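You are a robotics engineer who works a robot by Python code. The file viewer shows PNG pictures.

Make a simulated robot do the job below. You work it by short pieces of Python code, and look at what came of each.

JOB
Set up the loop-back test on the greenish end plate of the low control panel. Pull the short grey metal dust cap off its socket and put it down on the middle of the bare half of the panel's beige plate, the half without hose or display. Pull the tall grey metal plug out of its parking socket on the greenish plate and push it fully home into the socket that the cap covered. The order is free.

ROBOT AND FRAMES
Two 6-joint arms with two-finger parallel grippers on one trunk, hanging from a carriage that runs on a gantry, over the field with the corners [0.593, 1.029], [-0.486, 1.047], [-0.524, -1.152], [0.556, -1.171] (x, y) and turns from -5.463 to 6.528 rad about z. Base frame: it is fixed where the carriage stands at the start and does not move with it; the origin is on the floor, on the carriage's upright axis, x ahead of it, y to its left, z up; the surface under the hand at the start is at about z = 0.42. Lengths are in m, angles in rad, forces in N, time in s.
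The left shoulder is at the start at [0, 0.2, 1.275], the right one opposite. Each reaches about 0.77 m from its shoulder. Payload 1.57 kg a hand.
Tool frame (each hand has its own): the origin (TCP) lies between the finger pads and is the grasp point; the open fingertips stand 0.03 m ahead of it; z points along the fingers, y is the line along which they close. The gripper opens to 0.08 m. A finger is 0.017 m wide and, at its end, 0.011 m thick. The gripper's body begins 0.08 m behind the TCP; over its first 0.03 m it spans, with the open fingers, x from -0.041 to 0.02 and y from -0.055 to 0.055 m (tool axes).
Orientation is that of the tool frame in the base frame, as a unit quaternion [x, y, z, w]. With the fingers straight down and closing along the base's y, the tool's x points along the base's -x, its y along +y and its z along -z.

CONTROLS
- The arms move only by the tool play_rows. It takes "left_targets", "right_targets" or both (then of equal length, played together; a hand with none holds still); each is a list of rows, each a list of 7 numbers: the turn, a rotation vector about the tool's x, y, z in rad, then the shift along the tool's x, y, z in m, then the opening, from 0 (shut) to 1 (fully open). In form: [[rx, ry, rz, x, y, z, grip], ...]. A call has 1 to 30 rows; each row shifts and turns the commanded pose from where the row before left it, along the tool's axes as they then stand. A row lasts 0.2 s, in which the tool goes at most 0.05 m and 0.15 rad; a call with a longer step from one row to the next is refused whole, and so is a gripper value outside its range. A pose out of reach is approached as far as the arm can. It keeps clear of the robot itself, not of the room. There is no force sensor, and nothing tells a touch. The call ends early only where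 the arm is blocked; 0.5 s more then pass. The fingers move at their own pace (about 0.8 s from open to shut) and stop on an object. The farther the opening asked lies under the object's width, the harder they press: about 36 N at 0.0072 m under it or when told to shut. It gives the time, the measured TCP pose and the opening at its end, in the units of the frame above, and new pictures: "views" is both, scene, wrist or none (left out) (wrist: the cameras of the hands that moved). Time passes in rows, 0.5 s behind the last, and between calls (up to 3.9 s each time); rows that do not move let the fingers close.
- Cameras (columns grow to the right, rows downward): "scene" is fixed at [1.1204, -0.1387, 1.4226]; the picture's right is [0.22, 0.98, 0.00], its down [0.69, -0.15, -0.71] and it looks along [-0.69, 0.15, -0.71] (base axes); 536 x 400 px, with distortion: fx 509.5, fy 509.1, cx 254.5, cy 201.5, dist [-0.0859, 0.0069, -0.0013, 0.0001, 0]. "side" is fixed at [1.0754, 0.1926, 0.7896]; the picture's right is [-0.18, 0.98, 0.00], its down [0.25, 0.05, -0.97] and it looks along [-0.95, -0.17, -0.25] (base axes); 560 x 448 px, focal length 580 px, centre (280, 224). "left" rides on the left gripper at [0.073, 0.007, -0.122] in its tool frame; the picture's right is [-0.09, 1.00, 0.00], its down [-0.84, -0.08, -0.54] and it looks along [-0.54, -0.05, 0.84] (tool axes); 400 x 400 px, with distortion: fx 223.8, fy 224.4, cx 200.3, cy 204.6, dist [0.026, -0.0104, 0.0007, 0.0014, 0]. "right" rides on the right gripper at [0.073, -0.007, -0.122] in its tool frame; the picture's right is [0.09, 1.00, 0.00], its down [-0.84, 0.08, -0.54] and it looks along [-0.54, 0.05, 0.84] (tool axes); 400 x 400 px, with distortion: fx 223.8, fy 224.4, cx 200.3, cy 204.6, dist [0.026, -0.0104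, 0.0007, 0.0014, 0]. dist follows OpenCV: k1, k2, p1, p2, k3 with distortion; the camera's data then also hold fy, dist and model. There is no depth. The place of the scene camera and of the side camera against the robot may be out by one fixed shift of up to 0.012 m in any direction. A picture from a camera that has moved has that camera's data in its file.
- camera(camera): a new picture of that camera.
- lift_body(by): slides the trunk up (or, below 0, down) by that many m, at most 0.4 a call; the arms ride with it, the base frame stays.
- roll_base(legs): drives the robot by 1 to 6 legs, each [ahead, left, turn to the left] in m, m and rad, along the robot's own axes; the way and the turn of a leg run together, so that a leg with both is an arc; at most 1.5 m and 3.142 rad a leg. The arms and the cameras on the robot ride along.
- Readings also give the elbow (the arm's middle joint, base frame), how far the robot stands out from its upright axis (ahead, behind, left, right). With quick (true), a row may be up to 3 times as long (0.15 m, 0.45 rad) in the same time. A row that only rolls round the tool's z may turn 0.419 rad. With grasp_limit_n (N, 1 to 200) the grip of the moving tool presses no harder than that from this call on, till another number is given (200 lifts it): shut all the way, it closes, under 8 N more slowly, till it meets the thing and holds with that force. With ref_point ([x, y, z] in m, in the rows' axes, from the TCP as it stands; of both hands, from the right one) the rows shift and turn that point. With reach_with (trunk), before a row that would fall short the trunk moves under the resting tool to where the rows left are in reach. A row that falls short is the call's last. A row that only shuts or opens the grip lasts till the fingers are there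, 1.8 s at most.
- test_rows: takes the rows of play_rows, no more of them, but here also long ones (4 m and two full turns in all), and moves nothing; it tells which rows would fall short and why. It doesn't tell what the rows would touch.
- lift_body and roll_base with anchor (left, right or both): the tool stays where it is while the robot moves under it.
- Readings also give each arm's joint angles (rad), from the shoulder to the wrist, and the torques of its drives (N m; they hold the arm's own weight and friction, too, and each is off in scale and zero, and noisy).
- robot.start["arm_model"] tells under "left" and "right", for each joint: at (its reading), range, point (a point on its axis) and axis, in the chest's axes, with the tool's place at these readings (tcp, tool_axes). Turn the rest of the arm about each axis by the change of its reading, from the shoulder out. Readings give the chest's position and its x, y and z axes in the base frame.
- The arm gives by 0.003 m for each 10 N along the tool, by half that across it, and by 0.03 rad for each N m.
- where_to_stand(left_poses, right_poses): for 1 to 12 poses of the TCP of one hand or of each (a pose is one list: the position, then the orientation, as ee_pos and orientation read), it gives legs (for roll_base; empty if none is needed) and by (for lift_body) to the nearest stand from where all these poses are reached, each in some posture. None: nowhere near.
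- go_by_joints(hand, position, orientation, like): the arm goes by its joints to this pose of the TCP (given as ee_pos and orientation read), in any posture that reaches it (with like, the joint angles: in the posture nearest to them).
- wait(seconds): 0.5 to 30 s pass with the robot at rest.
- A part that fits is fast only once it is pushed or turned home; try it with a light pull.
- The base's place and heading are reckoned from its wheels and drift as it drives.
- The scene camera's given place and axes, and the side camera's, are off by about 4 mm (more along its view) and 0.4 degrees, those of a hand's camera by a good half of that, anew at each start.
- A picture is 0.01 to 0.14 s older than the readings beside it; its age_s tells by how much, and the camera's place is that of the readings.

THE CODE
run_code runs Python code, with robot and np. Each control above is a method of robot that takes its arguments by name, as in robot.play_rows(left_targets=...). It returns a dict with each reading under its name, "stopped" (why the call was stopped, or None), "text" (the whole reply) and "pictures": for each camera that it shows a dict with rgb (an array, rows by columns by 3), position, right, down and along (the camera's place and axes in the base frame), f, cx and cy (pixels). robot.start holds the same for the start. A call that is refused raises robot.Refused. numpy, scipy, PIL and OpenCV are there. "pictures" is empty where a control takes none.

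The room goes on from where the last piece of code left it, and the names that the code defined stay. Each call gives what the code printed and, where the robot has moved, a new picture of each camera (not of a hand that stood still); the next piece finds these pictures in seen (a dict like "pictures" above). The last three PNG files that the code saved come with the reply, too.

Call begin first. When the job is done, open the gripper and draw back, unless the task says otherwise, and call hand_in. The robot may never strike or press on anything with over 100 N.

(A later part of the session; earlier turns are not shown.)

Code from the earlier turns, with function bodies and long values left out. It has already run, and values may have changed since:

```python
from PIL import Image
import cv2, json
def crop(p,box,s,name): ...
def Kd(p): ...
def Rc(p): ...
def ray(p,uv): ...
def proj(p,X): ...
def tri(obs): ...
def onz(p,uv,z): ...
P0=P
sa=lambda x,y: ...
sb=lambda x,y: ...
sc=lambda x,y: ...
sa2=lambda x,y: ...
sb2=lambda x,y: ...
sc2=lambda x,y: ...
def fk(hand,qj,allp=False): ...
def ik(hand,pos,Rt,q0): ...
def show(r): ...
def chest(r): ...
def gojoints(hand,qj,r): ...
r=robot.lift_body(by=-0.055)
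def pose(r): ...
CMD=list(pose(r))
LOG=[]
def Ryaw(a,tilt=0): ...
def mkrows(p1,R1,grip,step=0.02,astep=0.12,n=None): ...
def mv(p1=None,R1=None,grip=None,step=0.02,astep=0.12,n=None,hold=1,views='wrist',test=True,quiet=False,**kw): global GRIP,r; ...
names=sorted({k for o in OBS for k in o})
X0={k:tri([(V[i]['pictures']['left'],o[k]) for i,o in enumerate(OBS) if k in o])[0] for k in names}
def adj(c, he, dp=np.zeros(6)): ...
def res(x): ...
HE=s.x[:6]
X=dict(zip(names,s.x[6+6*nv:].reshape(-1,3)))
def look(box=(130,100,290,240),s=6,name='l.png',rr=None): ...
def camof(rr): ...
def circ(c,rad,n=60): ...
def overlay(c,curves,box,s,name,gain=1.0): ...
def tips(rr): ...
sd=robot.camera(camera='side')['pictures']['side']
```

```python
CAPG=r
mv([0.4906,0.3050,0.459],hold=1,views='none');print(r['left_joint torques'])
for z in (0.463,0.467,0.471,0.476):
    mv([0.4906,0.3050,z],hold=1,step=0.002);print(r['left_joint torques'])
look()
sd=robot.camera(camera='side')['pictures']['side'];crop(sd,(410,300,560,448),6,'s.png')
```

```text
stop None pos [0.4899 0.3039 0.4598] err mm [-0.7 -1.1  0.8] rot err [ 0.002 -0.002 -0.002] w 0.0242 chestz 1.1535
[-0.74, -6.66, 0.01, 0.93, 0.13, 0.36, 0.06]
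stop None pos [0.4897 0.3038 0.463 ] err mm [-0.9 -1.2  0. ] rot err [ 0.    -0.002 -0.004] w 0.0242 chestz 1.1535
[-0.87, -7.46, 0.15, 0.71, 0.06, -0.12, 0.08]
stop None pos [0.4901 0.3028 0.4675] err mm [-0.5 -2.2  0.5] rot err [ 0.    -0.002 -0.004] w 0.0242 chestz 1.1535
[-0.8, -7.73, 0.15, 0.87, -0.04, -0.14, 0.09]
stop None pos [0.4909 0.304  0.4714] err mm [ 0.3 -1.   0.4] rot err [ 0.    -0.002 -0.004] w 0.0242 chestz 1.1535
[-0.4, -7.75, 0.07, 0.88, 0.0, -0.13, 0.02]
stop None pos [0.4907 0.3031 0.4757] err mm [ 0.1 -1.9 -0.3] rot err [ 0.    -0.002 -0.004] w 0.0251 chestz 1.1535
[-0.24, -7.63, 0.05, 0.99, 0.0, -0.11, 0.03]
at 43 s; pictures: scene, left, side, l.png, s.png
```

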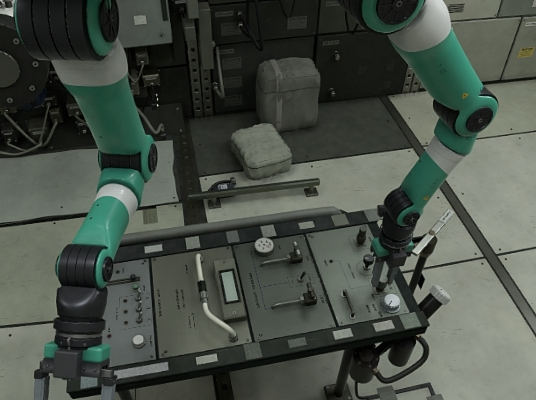

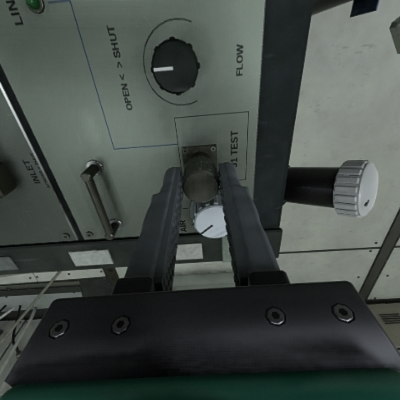

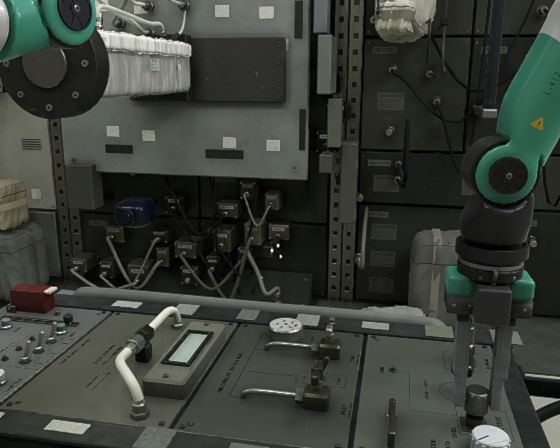

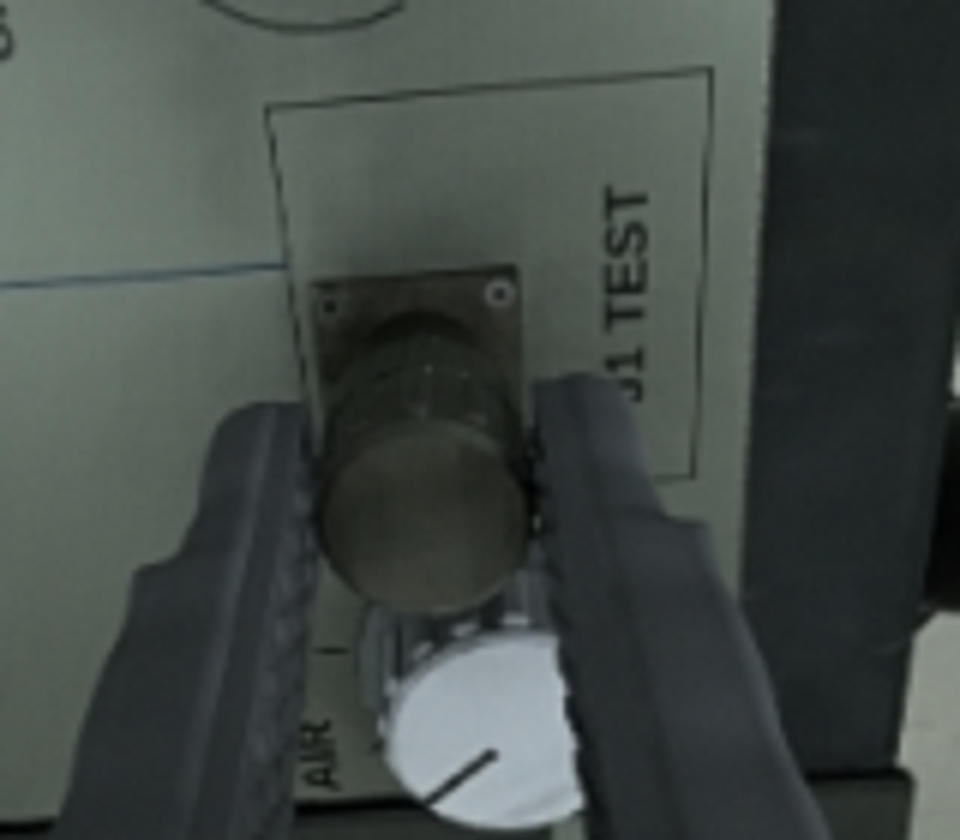

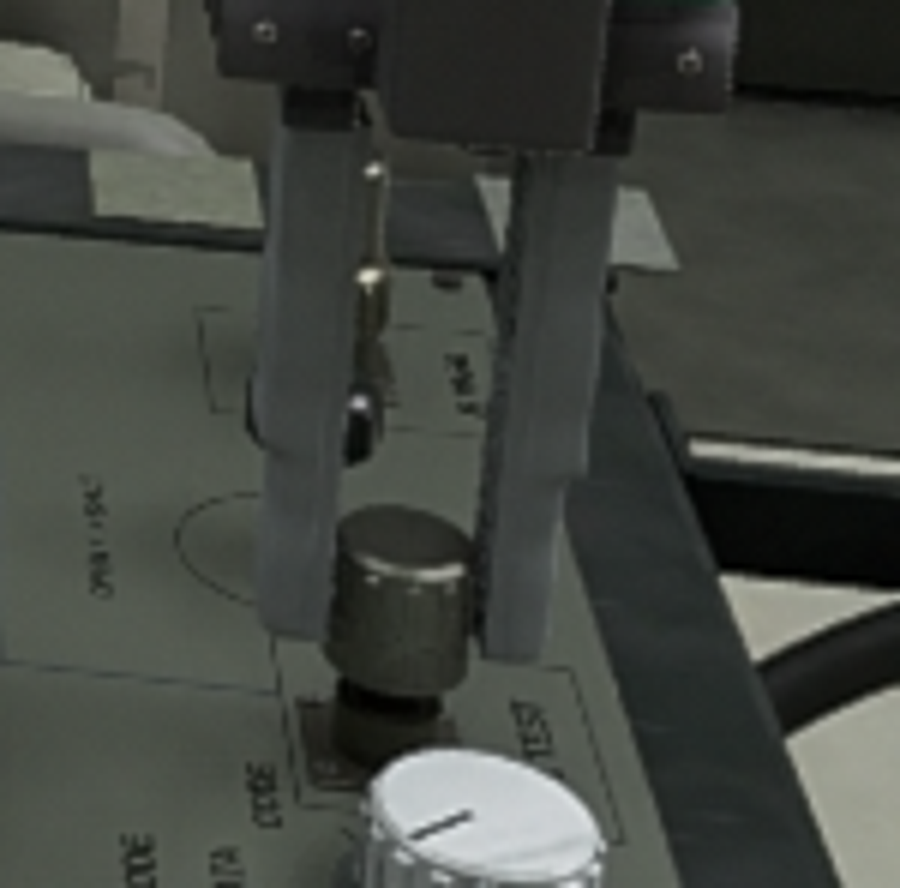

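```python
mv([0.4906,0.3050,0.49],hold=0,step=0.004,views='none')
mv([0.4906,0.3050,0.53],hold=1,step=0.01)
sd=robot.camera(camera='side')['pictures']['side'];crop(sd,(410,300,560,448),6,'s.png')
mv([0.53,0.3050,0.53],hold=2,step=0.01)
VJ1=r
overlay(camof(r),[],(140,60,270,220),7,'l.png',1.6)
sd=robot.camera(camera='side')['pictures']['side'];overlay(sd,[],(410,300,560,448),6,'s2.png',1.6)
```

```text
stop None pos [0.4921 0.3048 0.4909] err mm [ 1.5 -0.2  0.9] rot err [ 0.    -0.002 -0.004] w 0.0001 chestz 1.1535
stop None pos [0.4896 0.3057 0.5306] err mm [-1.   0.7  0.6] rot err [ 0.    -0.002 -0.004] w 0.0001 chestz 1.1535
stop None pos [0.5296 0.3036 0.5317] err mm [-0.4 -1.4  1.7] rot err [ 0.    -0.002 -0.002] w 0.0001 chestz 1.1535
at 47 s; pictures: scene, left, side, s.png, l.png, s2.png
```

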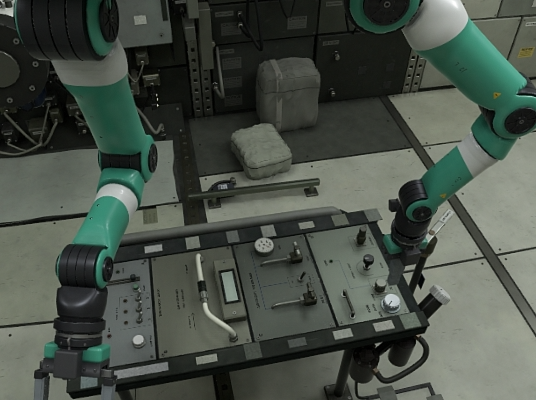

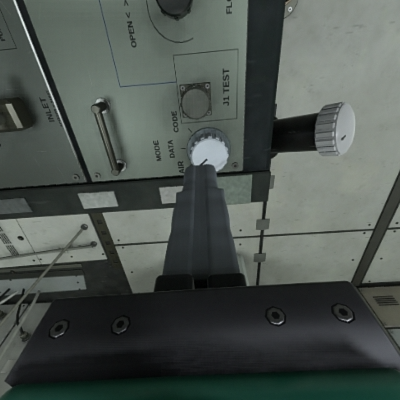

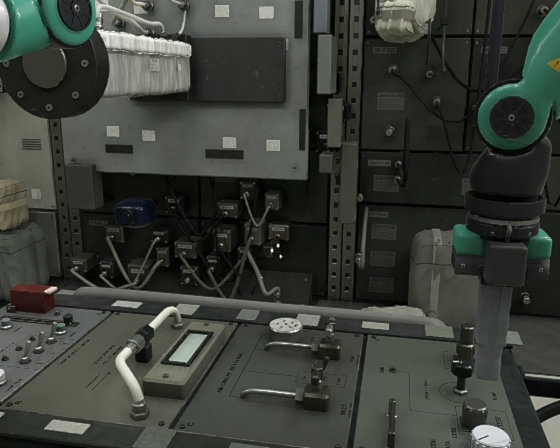

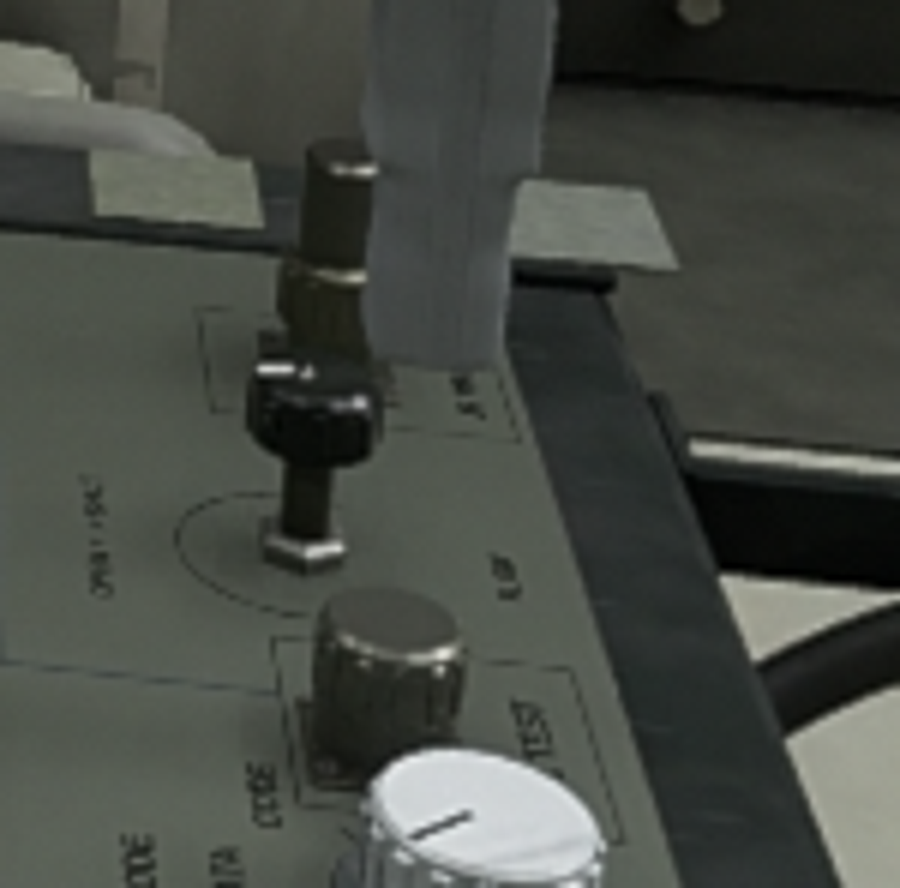

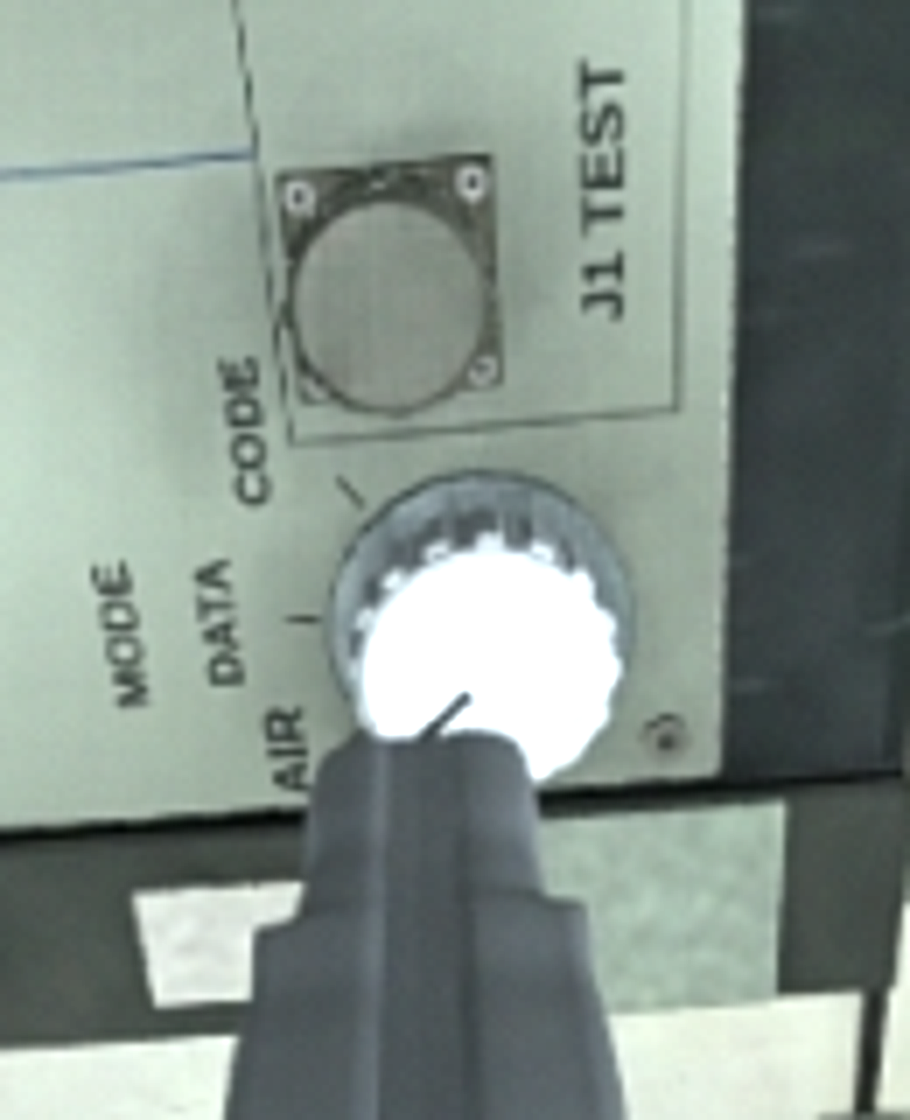

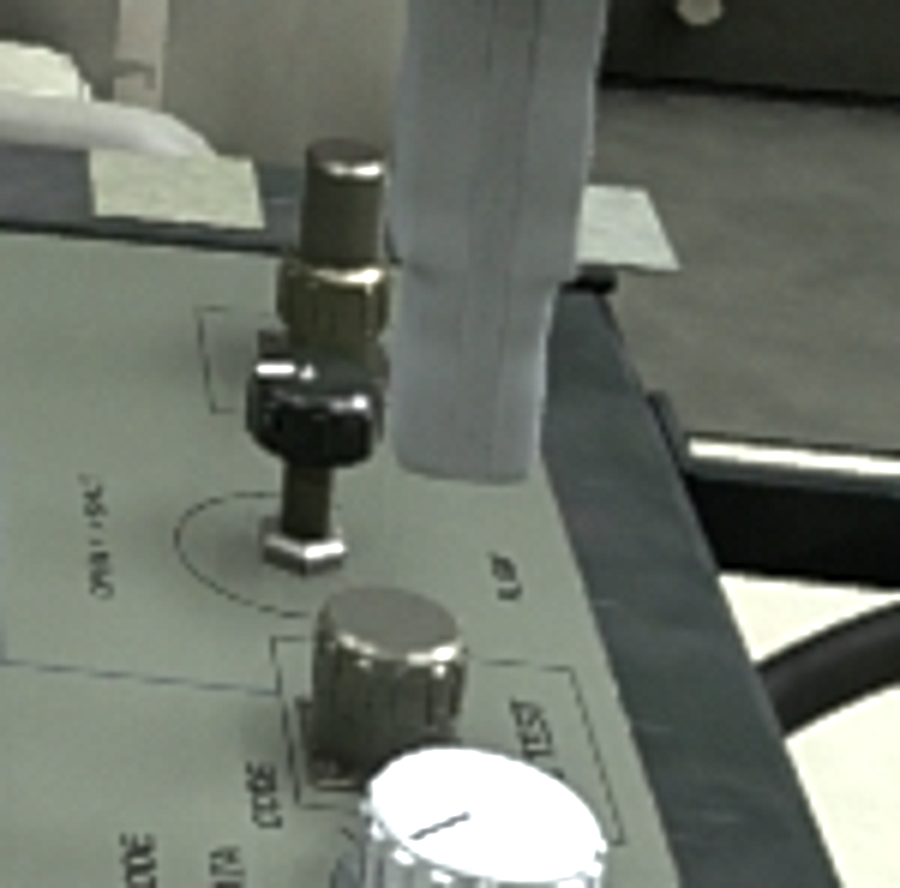

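```python
for L in LOG[-10:]:
    print(L['t'],L['left_ee_pos'],L['left_width'],L['left_joint torques'],list(L['pictures']))
ims=[np.array(Image.fromarray(L['pictures']['left']['rgb']).crop((165,130,240,215)).resize((600,680),Image.BICUBIC)) for L in LOG[-7:-3]]
Image.fromarray(np.clip(np.vstack([np.hstack(ims[:2]),np.hstack(ims[2:])])*2.0,0,255).astype(np.uint8)).save('l.png')
print(LOG[-4]['text']);print(LOG[-3]['text'])
```

```text
37.7 [0.4904, 0.3032, 0.4592] 0.0481 [-0.79, -6.37, 0.06, 0.3, 0.09, -0.05, 0.08] ['left']
39.3 [0.4899, 0.3038, 0.4598] 0.0242 [-0.21, -5.11, 0.05, 1.59, 0.06, 0.61, 0.04] ['left']
39.8 [0.4899, 0.3039, 0.4598] 0.0242 [-0.74, -6.66, 0.01, 0.93, 0.13, 0.36, 0.06] []
40.8 [0.4897, 0.3038, 0.463] 0.0242 [-0.87, -7.46, 0.15, 0.71, 0.06, -0.12, 0.08] ['left']
41.7 [0.4901, 0.3028, 0.4675] 0.0242 [-0.8, -7.73, 0.15, 0.87, -0.04, -0.14, 0.09] ['left']
42.4 [0.4909, 0.304, 0.4714] 0.0242 [-0.4, -7.75, 0.07, 0.88, 0.0, -0.13, 0.02] ['left']
43.3 [0.4907, 0.3031, 0.4757] 0.0251 [-0.24, -7.63, 0.05, 0.99, 0.0, -0.11, 0.03] ['left']
44.5 [0.4921, 0.3048, 0.4909] 0.0001 [-0.28, -8.02, -0.02, 1.06, 0.01, -0.03, 0.03] []
46.0 [0.4896, 0.3057, 0.5306] 0.0001 [0.22, -8.49, 0.12, 1.55, 0.0, -0.15, -0.01] ['left']
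47.2 [0.5296, 0.3036, 0.5317] 0.0001 [-0.93, -7.69, 0.16, 1.05, -0.11, 0.03, 0.07] ['left']
t: 43.3
left_ee_pos: [0.4907, 0.3031, 0.4757]
left_orientation: [0.002, 1.0, 0.0, 0.001]
left_width: 0.0251
left_joint angles: [-1.497, -0.845, 0.0, 1.285, -0.005, -0.438, 1.501]
left_joint torques: [-0.24, -7.63, 0.05, 0.99, 0.0, -0.11, 0.03]
left_elbow: [0.4857, 0.3729, 0.9287]
right_ee_pos: [0.8115, -0.3271, 0.7199]
right_orientation: [0.134, 0.891, -0.065, 0.428]
right_width: 0.0799
right_joint angles: [0.3, -0.4, 0.0, 2.103, 0.005, -0.805, -0.007]
right_joint torques: [-0.28, 1.53, 0.15, 4.92, -0.02, 0.79, -0.02]
right_elbow: [0.4172, -0.2055, 0.8605]
left joints allow a turn about the tool's z of: [4.363, -1.396]
trunk travel left (down, up): [-0.474, 0.162]
robot x, y, heading: [0.5009, -0.0323, -0.001]
stands out: [0.354, 0.144, 0.466, 0.353]
chest position: [0.4991, -0.031, 1.1535]
chest axes: [[1.0, -0.0017, 0.0], [0.0017, 1.0, 0.0], [0.0, 0.0, 1.0]]
t: 44.5
left_ee_pos: [0.4921, 0.3048, 0.4909]
left_orientation: [0.002, 1.0, 0.0, 0.001]
left_width: 0.0001
left_joint angles: [-1.497, -0.899, 0.0, 1.388, -0.005, -0.489, 1.501]
left_joint torques: [-0.28, -8.02, -0.02, 1.06, 0.01, -0.03, 0.03]
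left_elbow: [0.4854, 0.3861, 0.939]
right_ee_pos: [0.8115, -0.3272, 0.7199]
right_orientation: [0.134, 0.891, -0.065, 0.428]
right_width: 0.0799
right_joint angles: [0.3, -0.4, 0.0, 2.103, 0.005, -0.805, -0.007]
right_joint torques: [-0.25, 1.68, 0.12, 4.83, -0.04, 0.8, -0.01]
right_elbow: [0.4172, -0.2055, 0.8605]
left joints allow a turn about the tool's z of: [4.363, -1.396]
trunk travel left (down, up): [-0.474, 0.162]
robot x, y, heading: [0.5009, -0.0323, -0.001]
stands out: [0.354, 0.144, 0.478, 0.353]
chest position: [0.4991, -0.031, 1.1535]
chest axes: [[1.0, -0.0017, 0.0], [0.0017, 1.0, 0.0], [0.0, 0.0, 1.0]]
at 47 s; pictures: l.png
```

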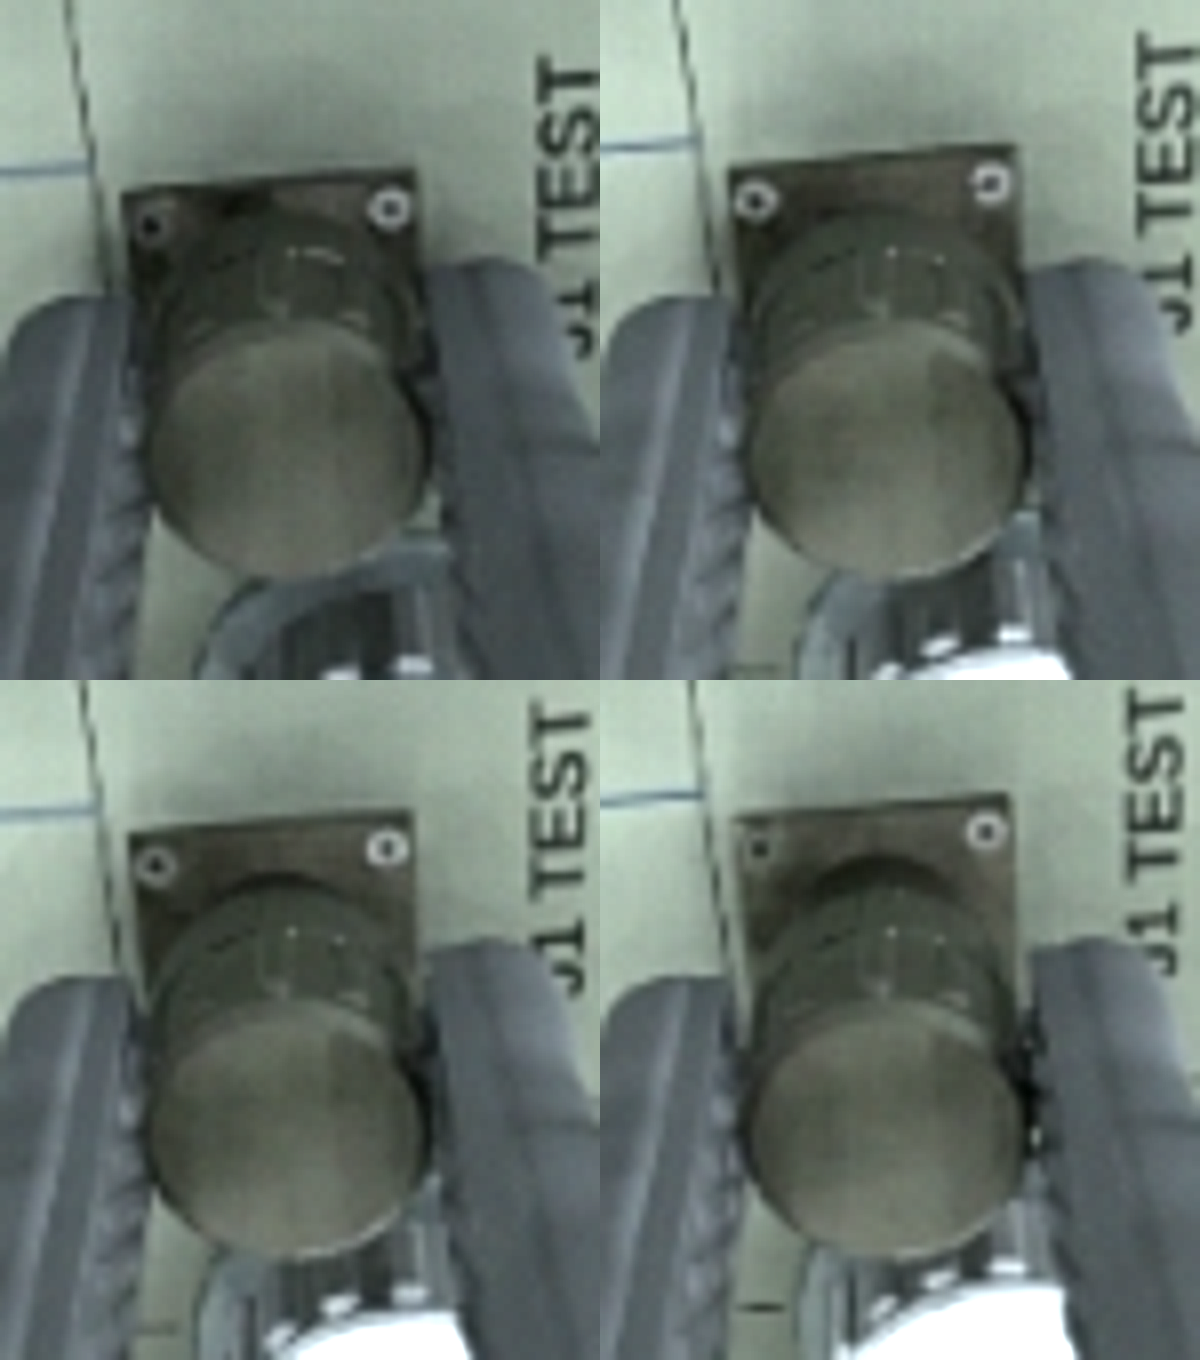

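```python
mv([0.4906,0.3046,0.51],grip=0.6,hold=2,step=0.01,views='none')
mv([0.4906,0.3046,0.457],hold=2,step=0.008)
look(name='l0.png')
mv(grip=0.0,hold=4);CAPG=r
look(name='l1.png')
for z in (0.461,0.465,0.469,0.473,0.477):
    mv([0.4906,0.3046,z],hold=1,step=0.002)
for i in range(3):
    w=robot.wait(seconds=1.0);print(w['left_width'])
sd=robot.camera(camera='side')['pictures']['side'];crop(sd,(410,300,560,448),6,'s.png')
```

```text
stop None pos [0.4895 0.3037 0.5107] err mm [-1.1 -0.9  0.7] rot err [ 0.    -0.004 -0.004] w 0.0477 chestz 1.1535
stop None pos [0.4901 0.3042 0.4591] err mm [-0.5 -0.4  2.1] rot err [ 0.    -0.002 -0.002] w 0.0477 chestz 1.1535
stop None pos [0.4931 0.3041 0.4589] err mm [ 2.5 -0.5  1.9] rot err [-0.006 -0.002 -0.004] w 0.0244 chestz 1.1535
stop None pos [0.4914 0.3043 0.462 ] err mm [ 0.8 -0.3  1. ] rot err [ 0.002 -0.002 -0.002] w 0.0244 chestz 1.1535
stop None pos [0.4891 0.3035 0.4656] err mm [-1.5 -1.1  0.6] rot err [ 0.    -0.004 -0.002] w 0.0244 chestz 1.1535
stop None pos [0.4891 0.3024 0.4685] err mm [-1.5 -2.2 -0.5] rot err [ 0.002  0.    -0.002] w 0.0244 chestz 1.1535
stop None pos [0.4896 0.3036 0.4714] err mm [-1.  -1.  -1.6] rot err [ 0.     0.    -0.002] w 0.0244 chestz 1.1535
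stop None pos [0.49   0.3045 0.4771] err mm [-0.6 -0.1  0.1] rot err [ 0.002  0.    -0.002] w 0.0244 chestz 1.1535
0.0244
0.0244
0.0244
at 60 s; pictures: scene, left, side, l0.png, l1.png, s.png
```

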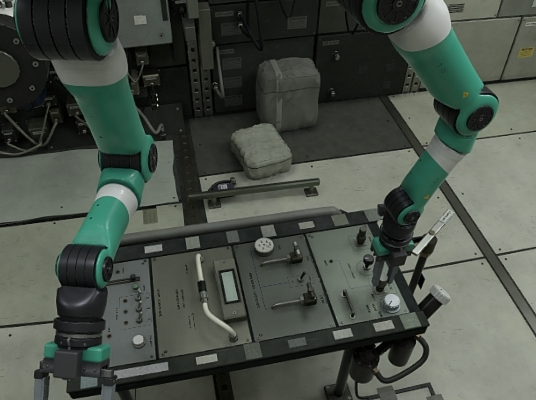

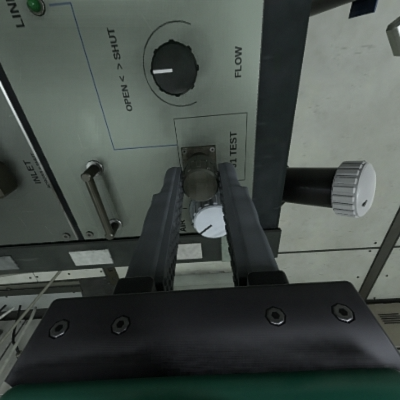

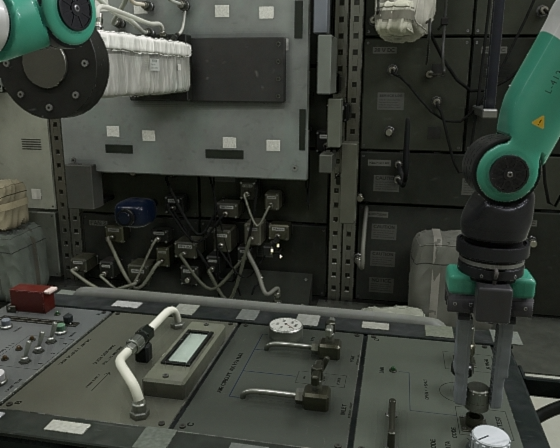

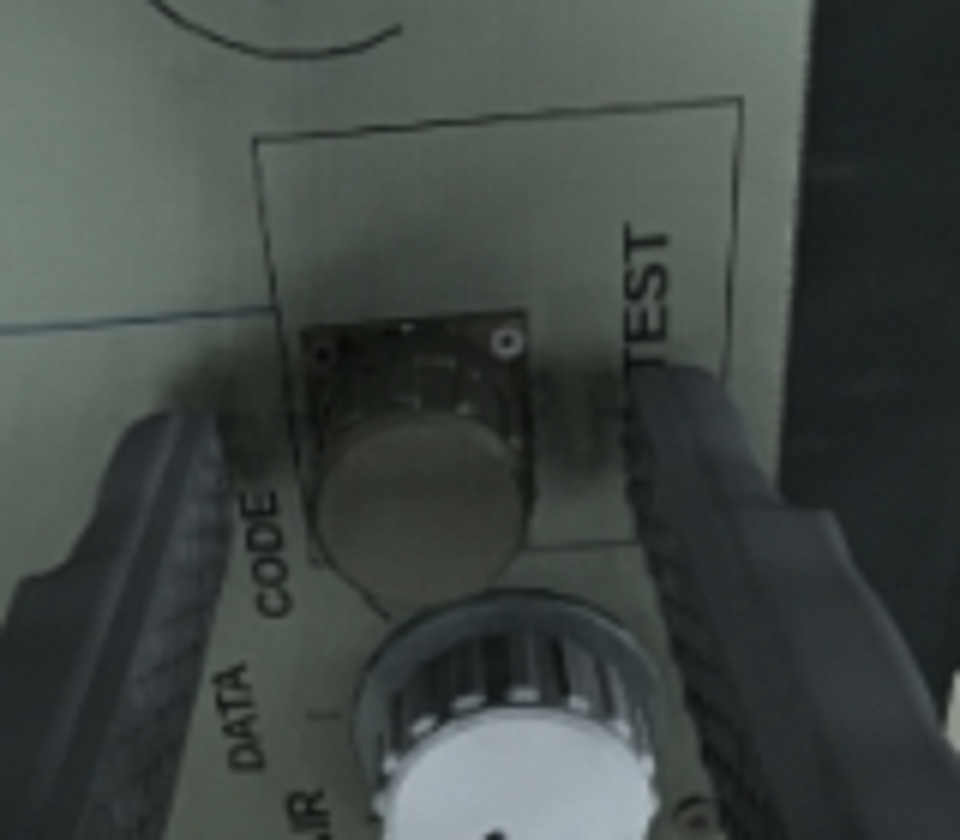

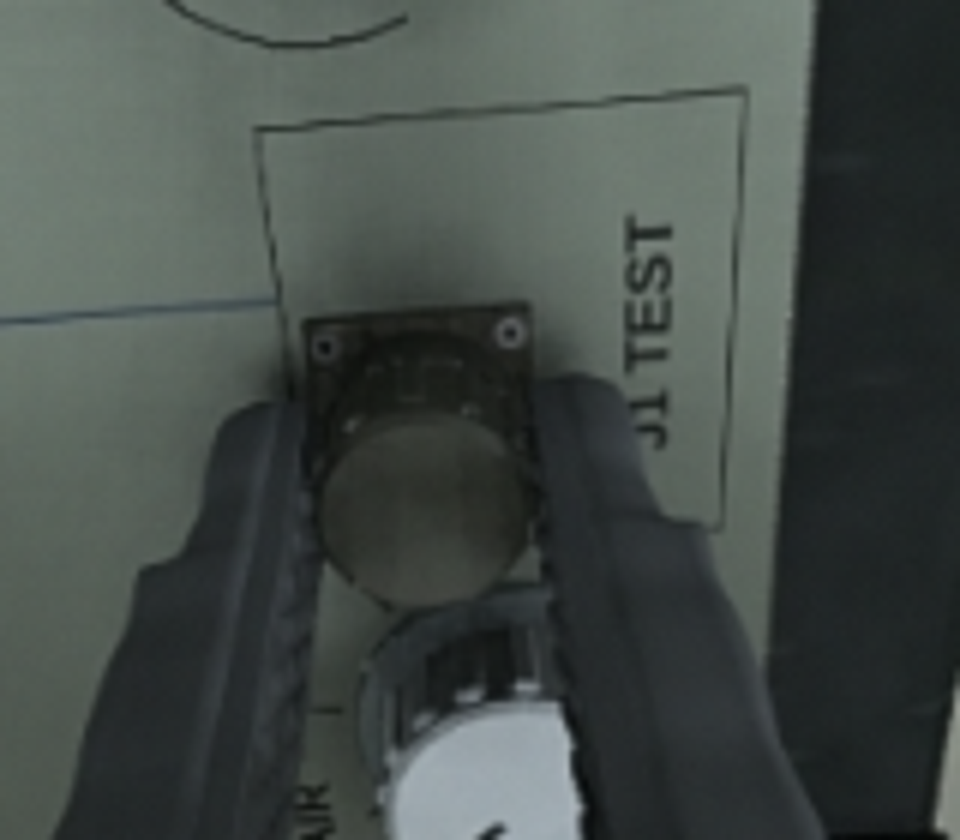

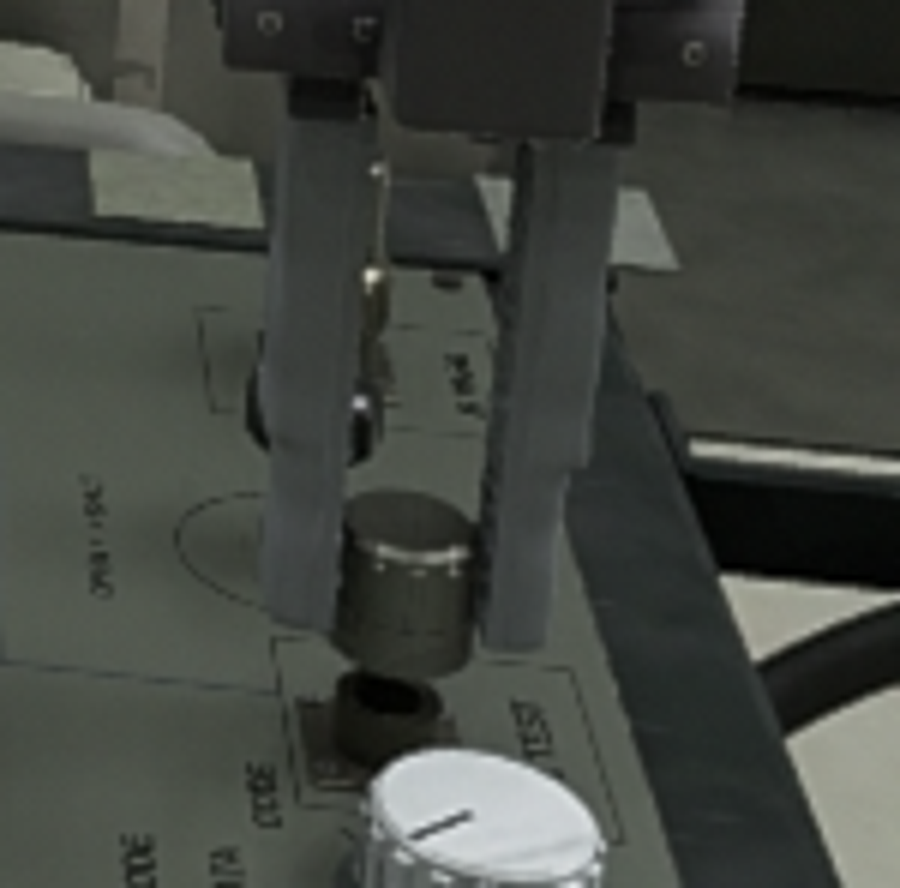

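```python
for z in (0.483,0.49,0.50,0.515,0.535):
    mv([0.4906,0.3046,z],hold=1,step=0.004,views='none')
    if abs(r['left_width']-0.0244)>0.0006: break
else:
    mv([0.53,0.3046,0.535],hold=2,step=0.01);VJ1=r
    overlay(camof(r),[],(140,60,270,220),7,'l.png',1.6)
sd=robot.camera(camera='side')['pictures']['side'];overlay(sd,[],(410,300,560,448),6,'s2.png',1.6)
```

```text
stop None pos [0.4893 0.3036 0.4829] err mm [-1.3 -1.  -0.1] rot err [ 0.     0.    -0.002] w 0.0244 chestz 1.1535
stop None pos [0.4909 0.3035 0.4886] err mm [ 0.3 -1.1 -1.4] rot err [ 0.     0.    -0.002] w 0.0244 chestz 1.1535
stop None pos [0.4894 0.3044 0.5001] err mm [-1.2 -0.2  0.1] rot err [ 0.     0.    -0.002] w 0.0244 chestz 1.1535
stop None pos [0.4915 0.3029 0.5164] err mm [ 0.9 -1.7  1.4] rot err [ 0.002  0.    -0.002] w 0.0244 chestz 1.1535
stop None pos [0.4917 0.3041 0.5342] err mm [ 1.1 -0.5 -0.8] rot err [ 0.     0.    -0.002] w 0.0244 chestz 1.1535
stop None pos [0.5292 0.3023 0.5348] err mm [-0.8 -2.3 -0.2] rot err [ 0.002  0.    -0.002] w 0.0244 chestz 1.1535
at 67 s; pictures: scene, left, side, l.png, s2.png
```

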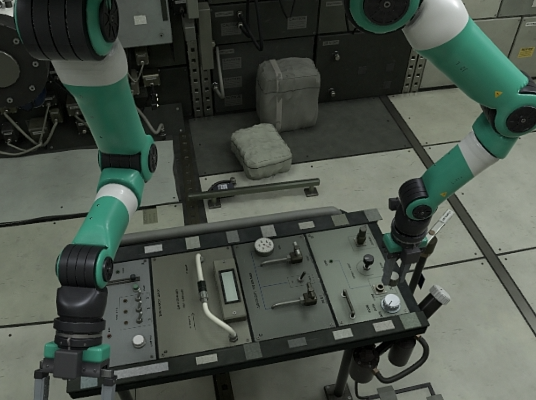

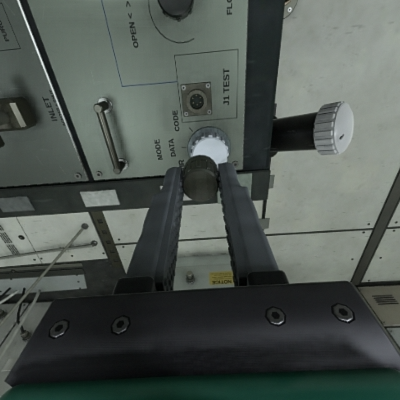

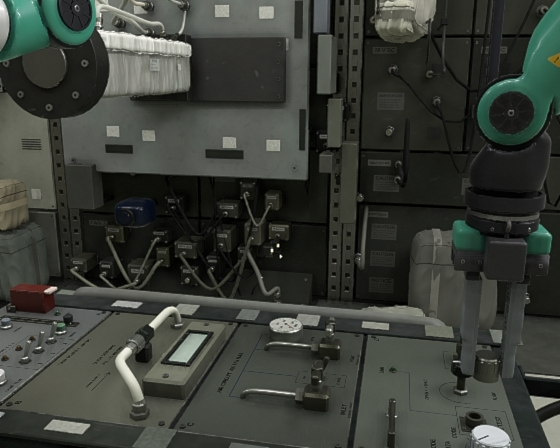

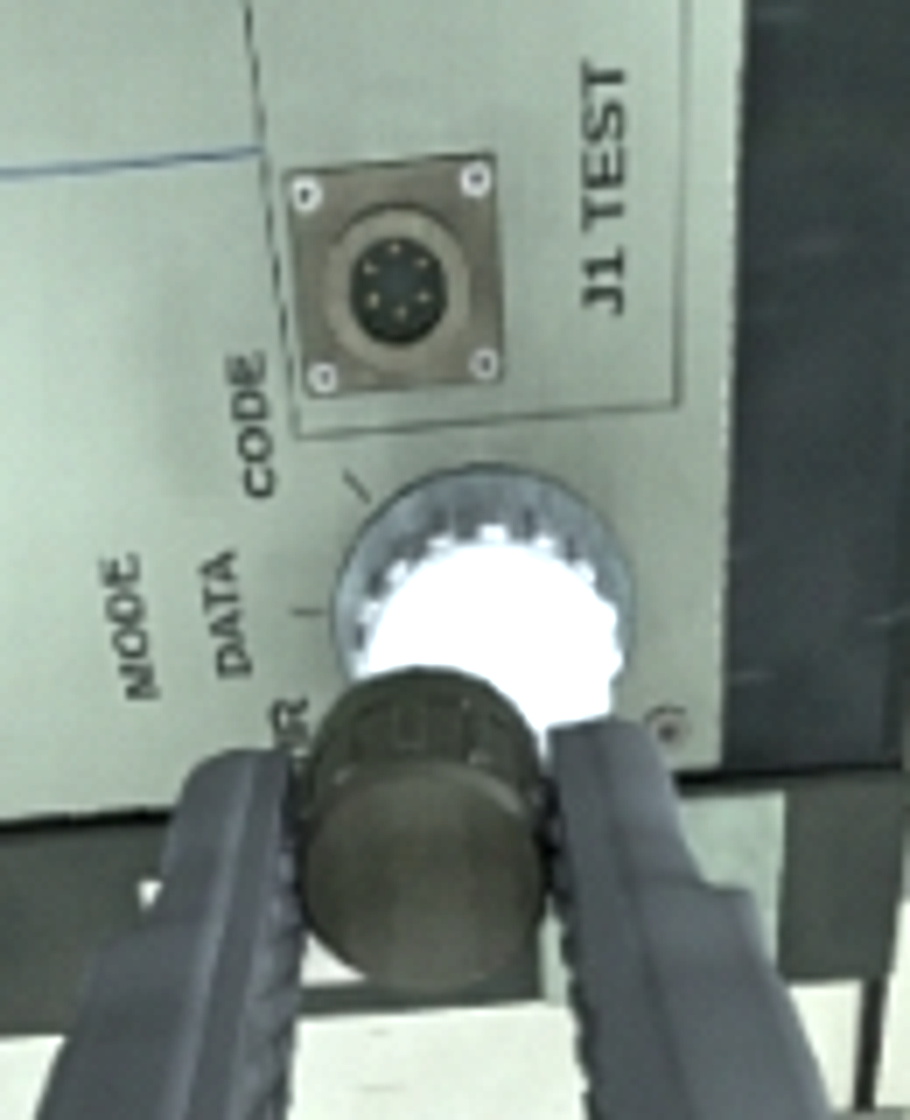

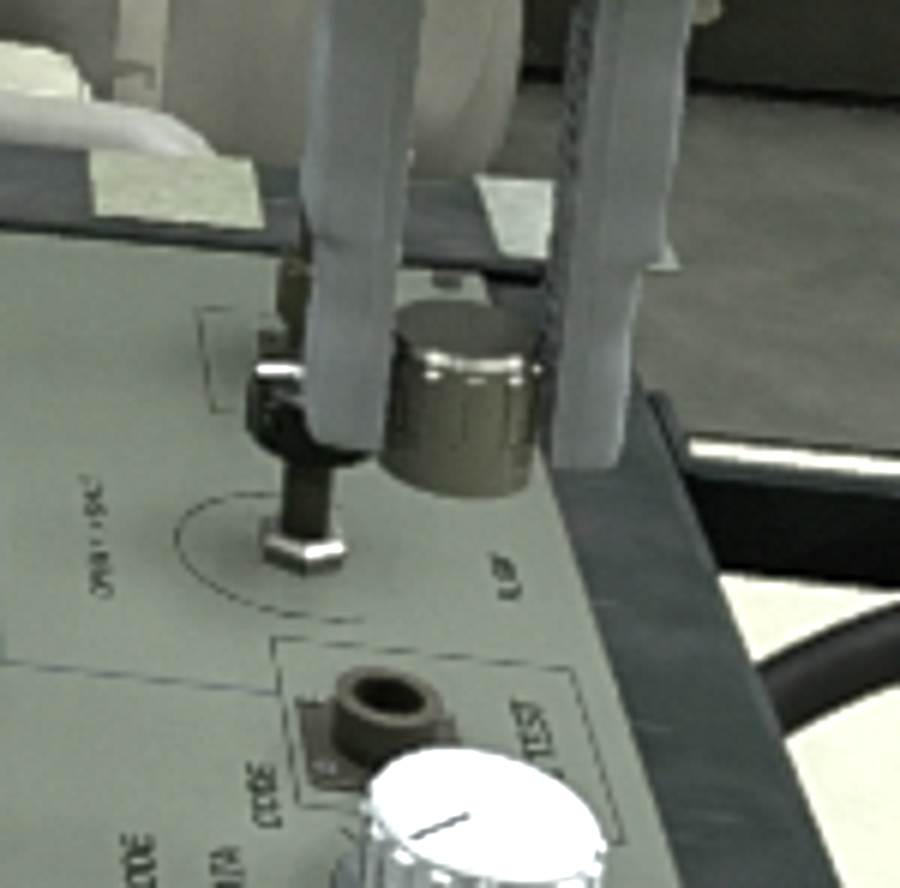

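```python
print('hose',tri([(P0['scene'],sa2(370,320)),(P0['side'],sc2(585,195))]))
print('valve',tri([(P0['scene'],sa(32,315)),(P0['side'],(332,320))]))
mv([0.42,0.3046,0.535],hold=1,step=0.015,views='none')
if abs(r['left_width']-0.0244)<0.0006:
    r=robot.roll_base(legs=[[0,-0.478,0]]);show(r)
```

```text
hose (array([ 0.41776376, -0.1082876 ,  0.46505476]), [array([ 0.4, -0.5]), array([-1. ,  0.6])])
valve (array([0.34966823, 0.13166823, 0.46796454]), [array([-0.4,  0.3]), array([ 0.8, -0.5])])
stop None pos [0.4203 0.3036 0.5341] err mm [ 0.3 -1.  -0.9] rot err [ 0.002 -0.002 -0.004] w 0.0244 chestz 1.1535
{'stopped': None, 't': 72.1, 'left_ee_pos': [0.418, -0.1755, 0.534], 'left_orientation': [-0.002, 1.0, 0.001, 0.001], 'left_width': 0.0244, 'left_joint angles': [-1.028, -1.065, 0.0, 1.602, -0.003, -0.538, 1.03], 'left_joint torques': [0.04, -8.57, 0.06, 1.08, -0.08, -0.14, 0.03], 'chest position': [0.499, -0.5087, 1.1559], 'robot x, y, heading': [0.4988, -0.5113, 0.003]}
at 72 s; pictures: scene, right, left, side
```

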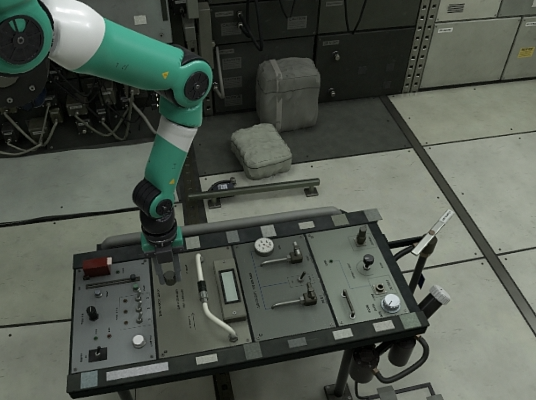

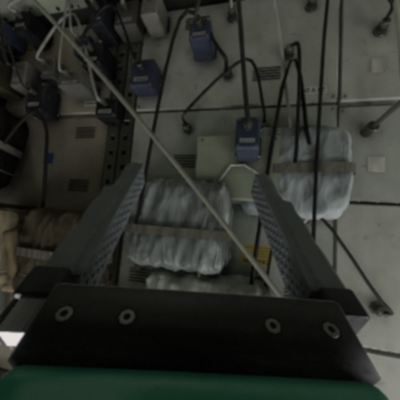

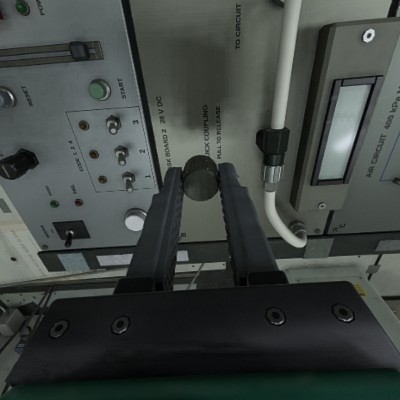

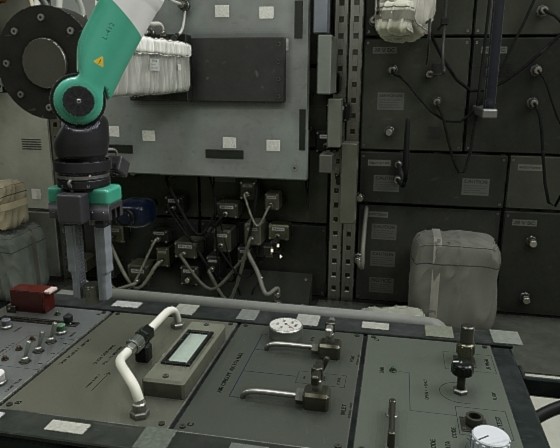

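```python
c=seen['left']
for uv in [(134,0),(160,185),(398,62),(326,232),(185,243),(325,234)]:
    print(uv,onz(c,uv,0.418).round(4),onz(adj(c,HE),uv,0.422).round(4))
crop(c,(100,0,400,270),4,'l0.png')
CMD[:]=list(pose(r))
mv([0.4205,-0.173,0.468],Ryaw(0.0),hold=2,step=0.01,views='both')
look()
sd=robot.camera(camera='side')['pictures']['side'];overlay(sd,[],(30,290,180,438),6,'s2.png',1.3)
```

```text
(134, 0) [ 0.303  -0.2183  0.418 ] [ 0.3058 -0.2171  0.422 ]
(160, 185) [ 0.4664 -0.2289  0.418 ] [ 0.4663 -0.2274  0.422 ]
(398, 62) [0.3651 0.0034 0.418 ] [0.3665 0.0016 0.422 ]
(326, 232) [ 0.5578 -0.0178  0.418 ] [ 0.5571 -0.0189  0.422 ]
(185, 243) [ 0.5611 -0.211   0.418 ] [ 0.5595 -0.2097  0.422 ]
(325, 234) [ 0.5613 -0.0184  0.418 ] [ 0.5606 -0.0194  0.422 ]
stop None pos [ 0.4199 -0.1744  0.4675] err mm [-0.6 -1.4 -0.5] rot err [ 0.002 -0.002  0.004] w 0.0244 chestz 1.1559
at 74 s; pictures: scene, left, side, l0.png, l.png, s2.png
```

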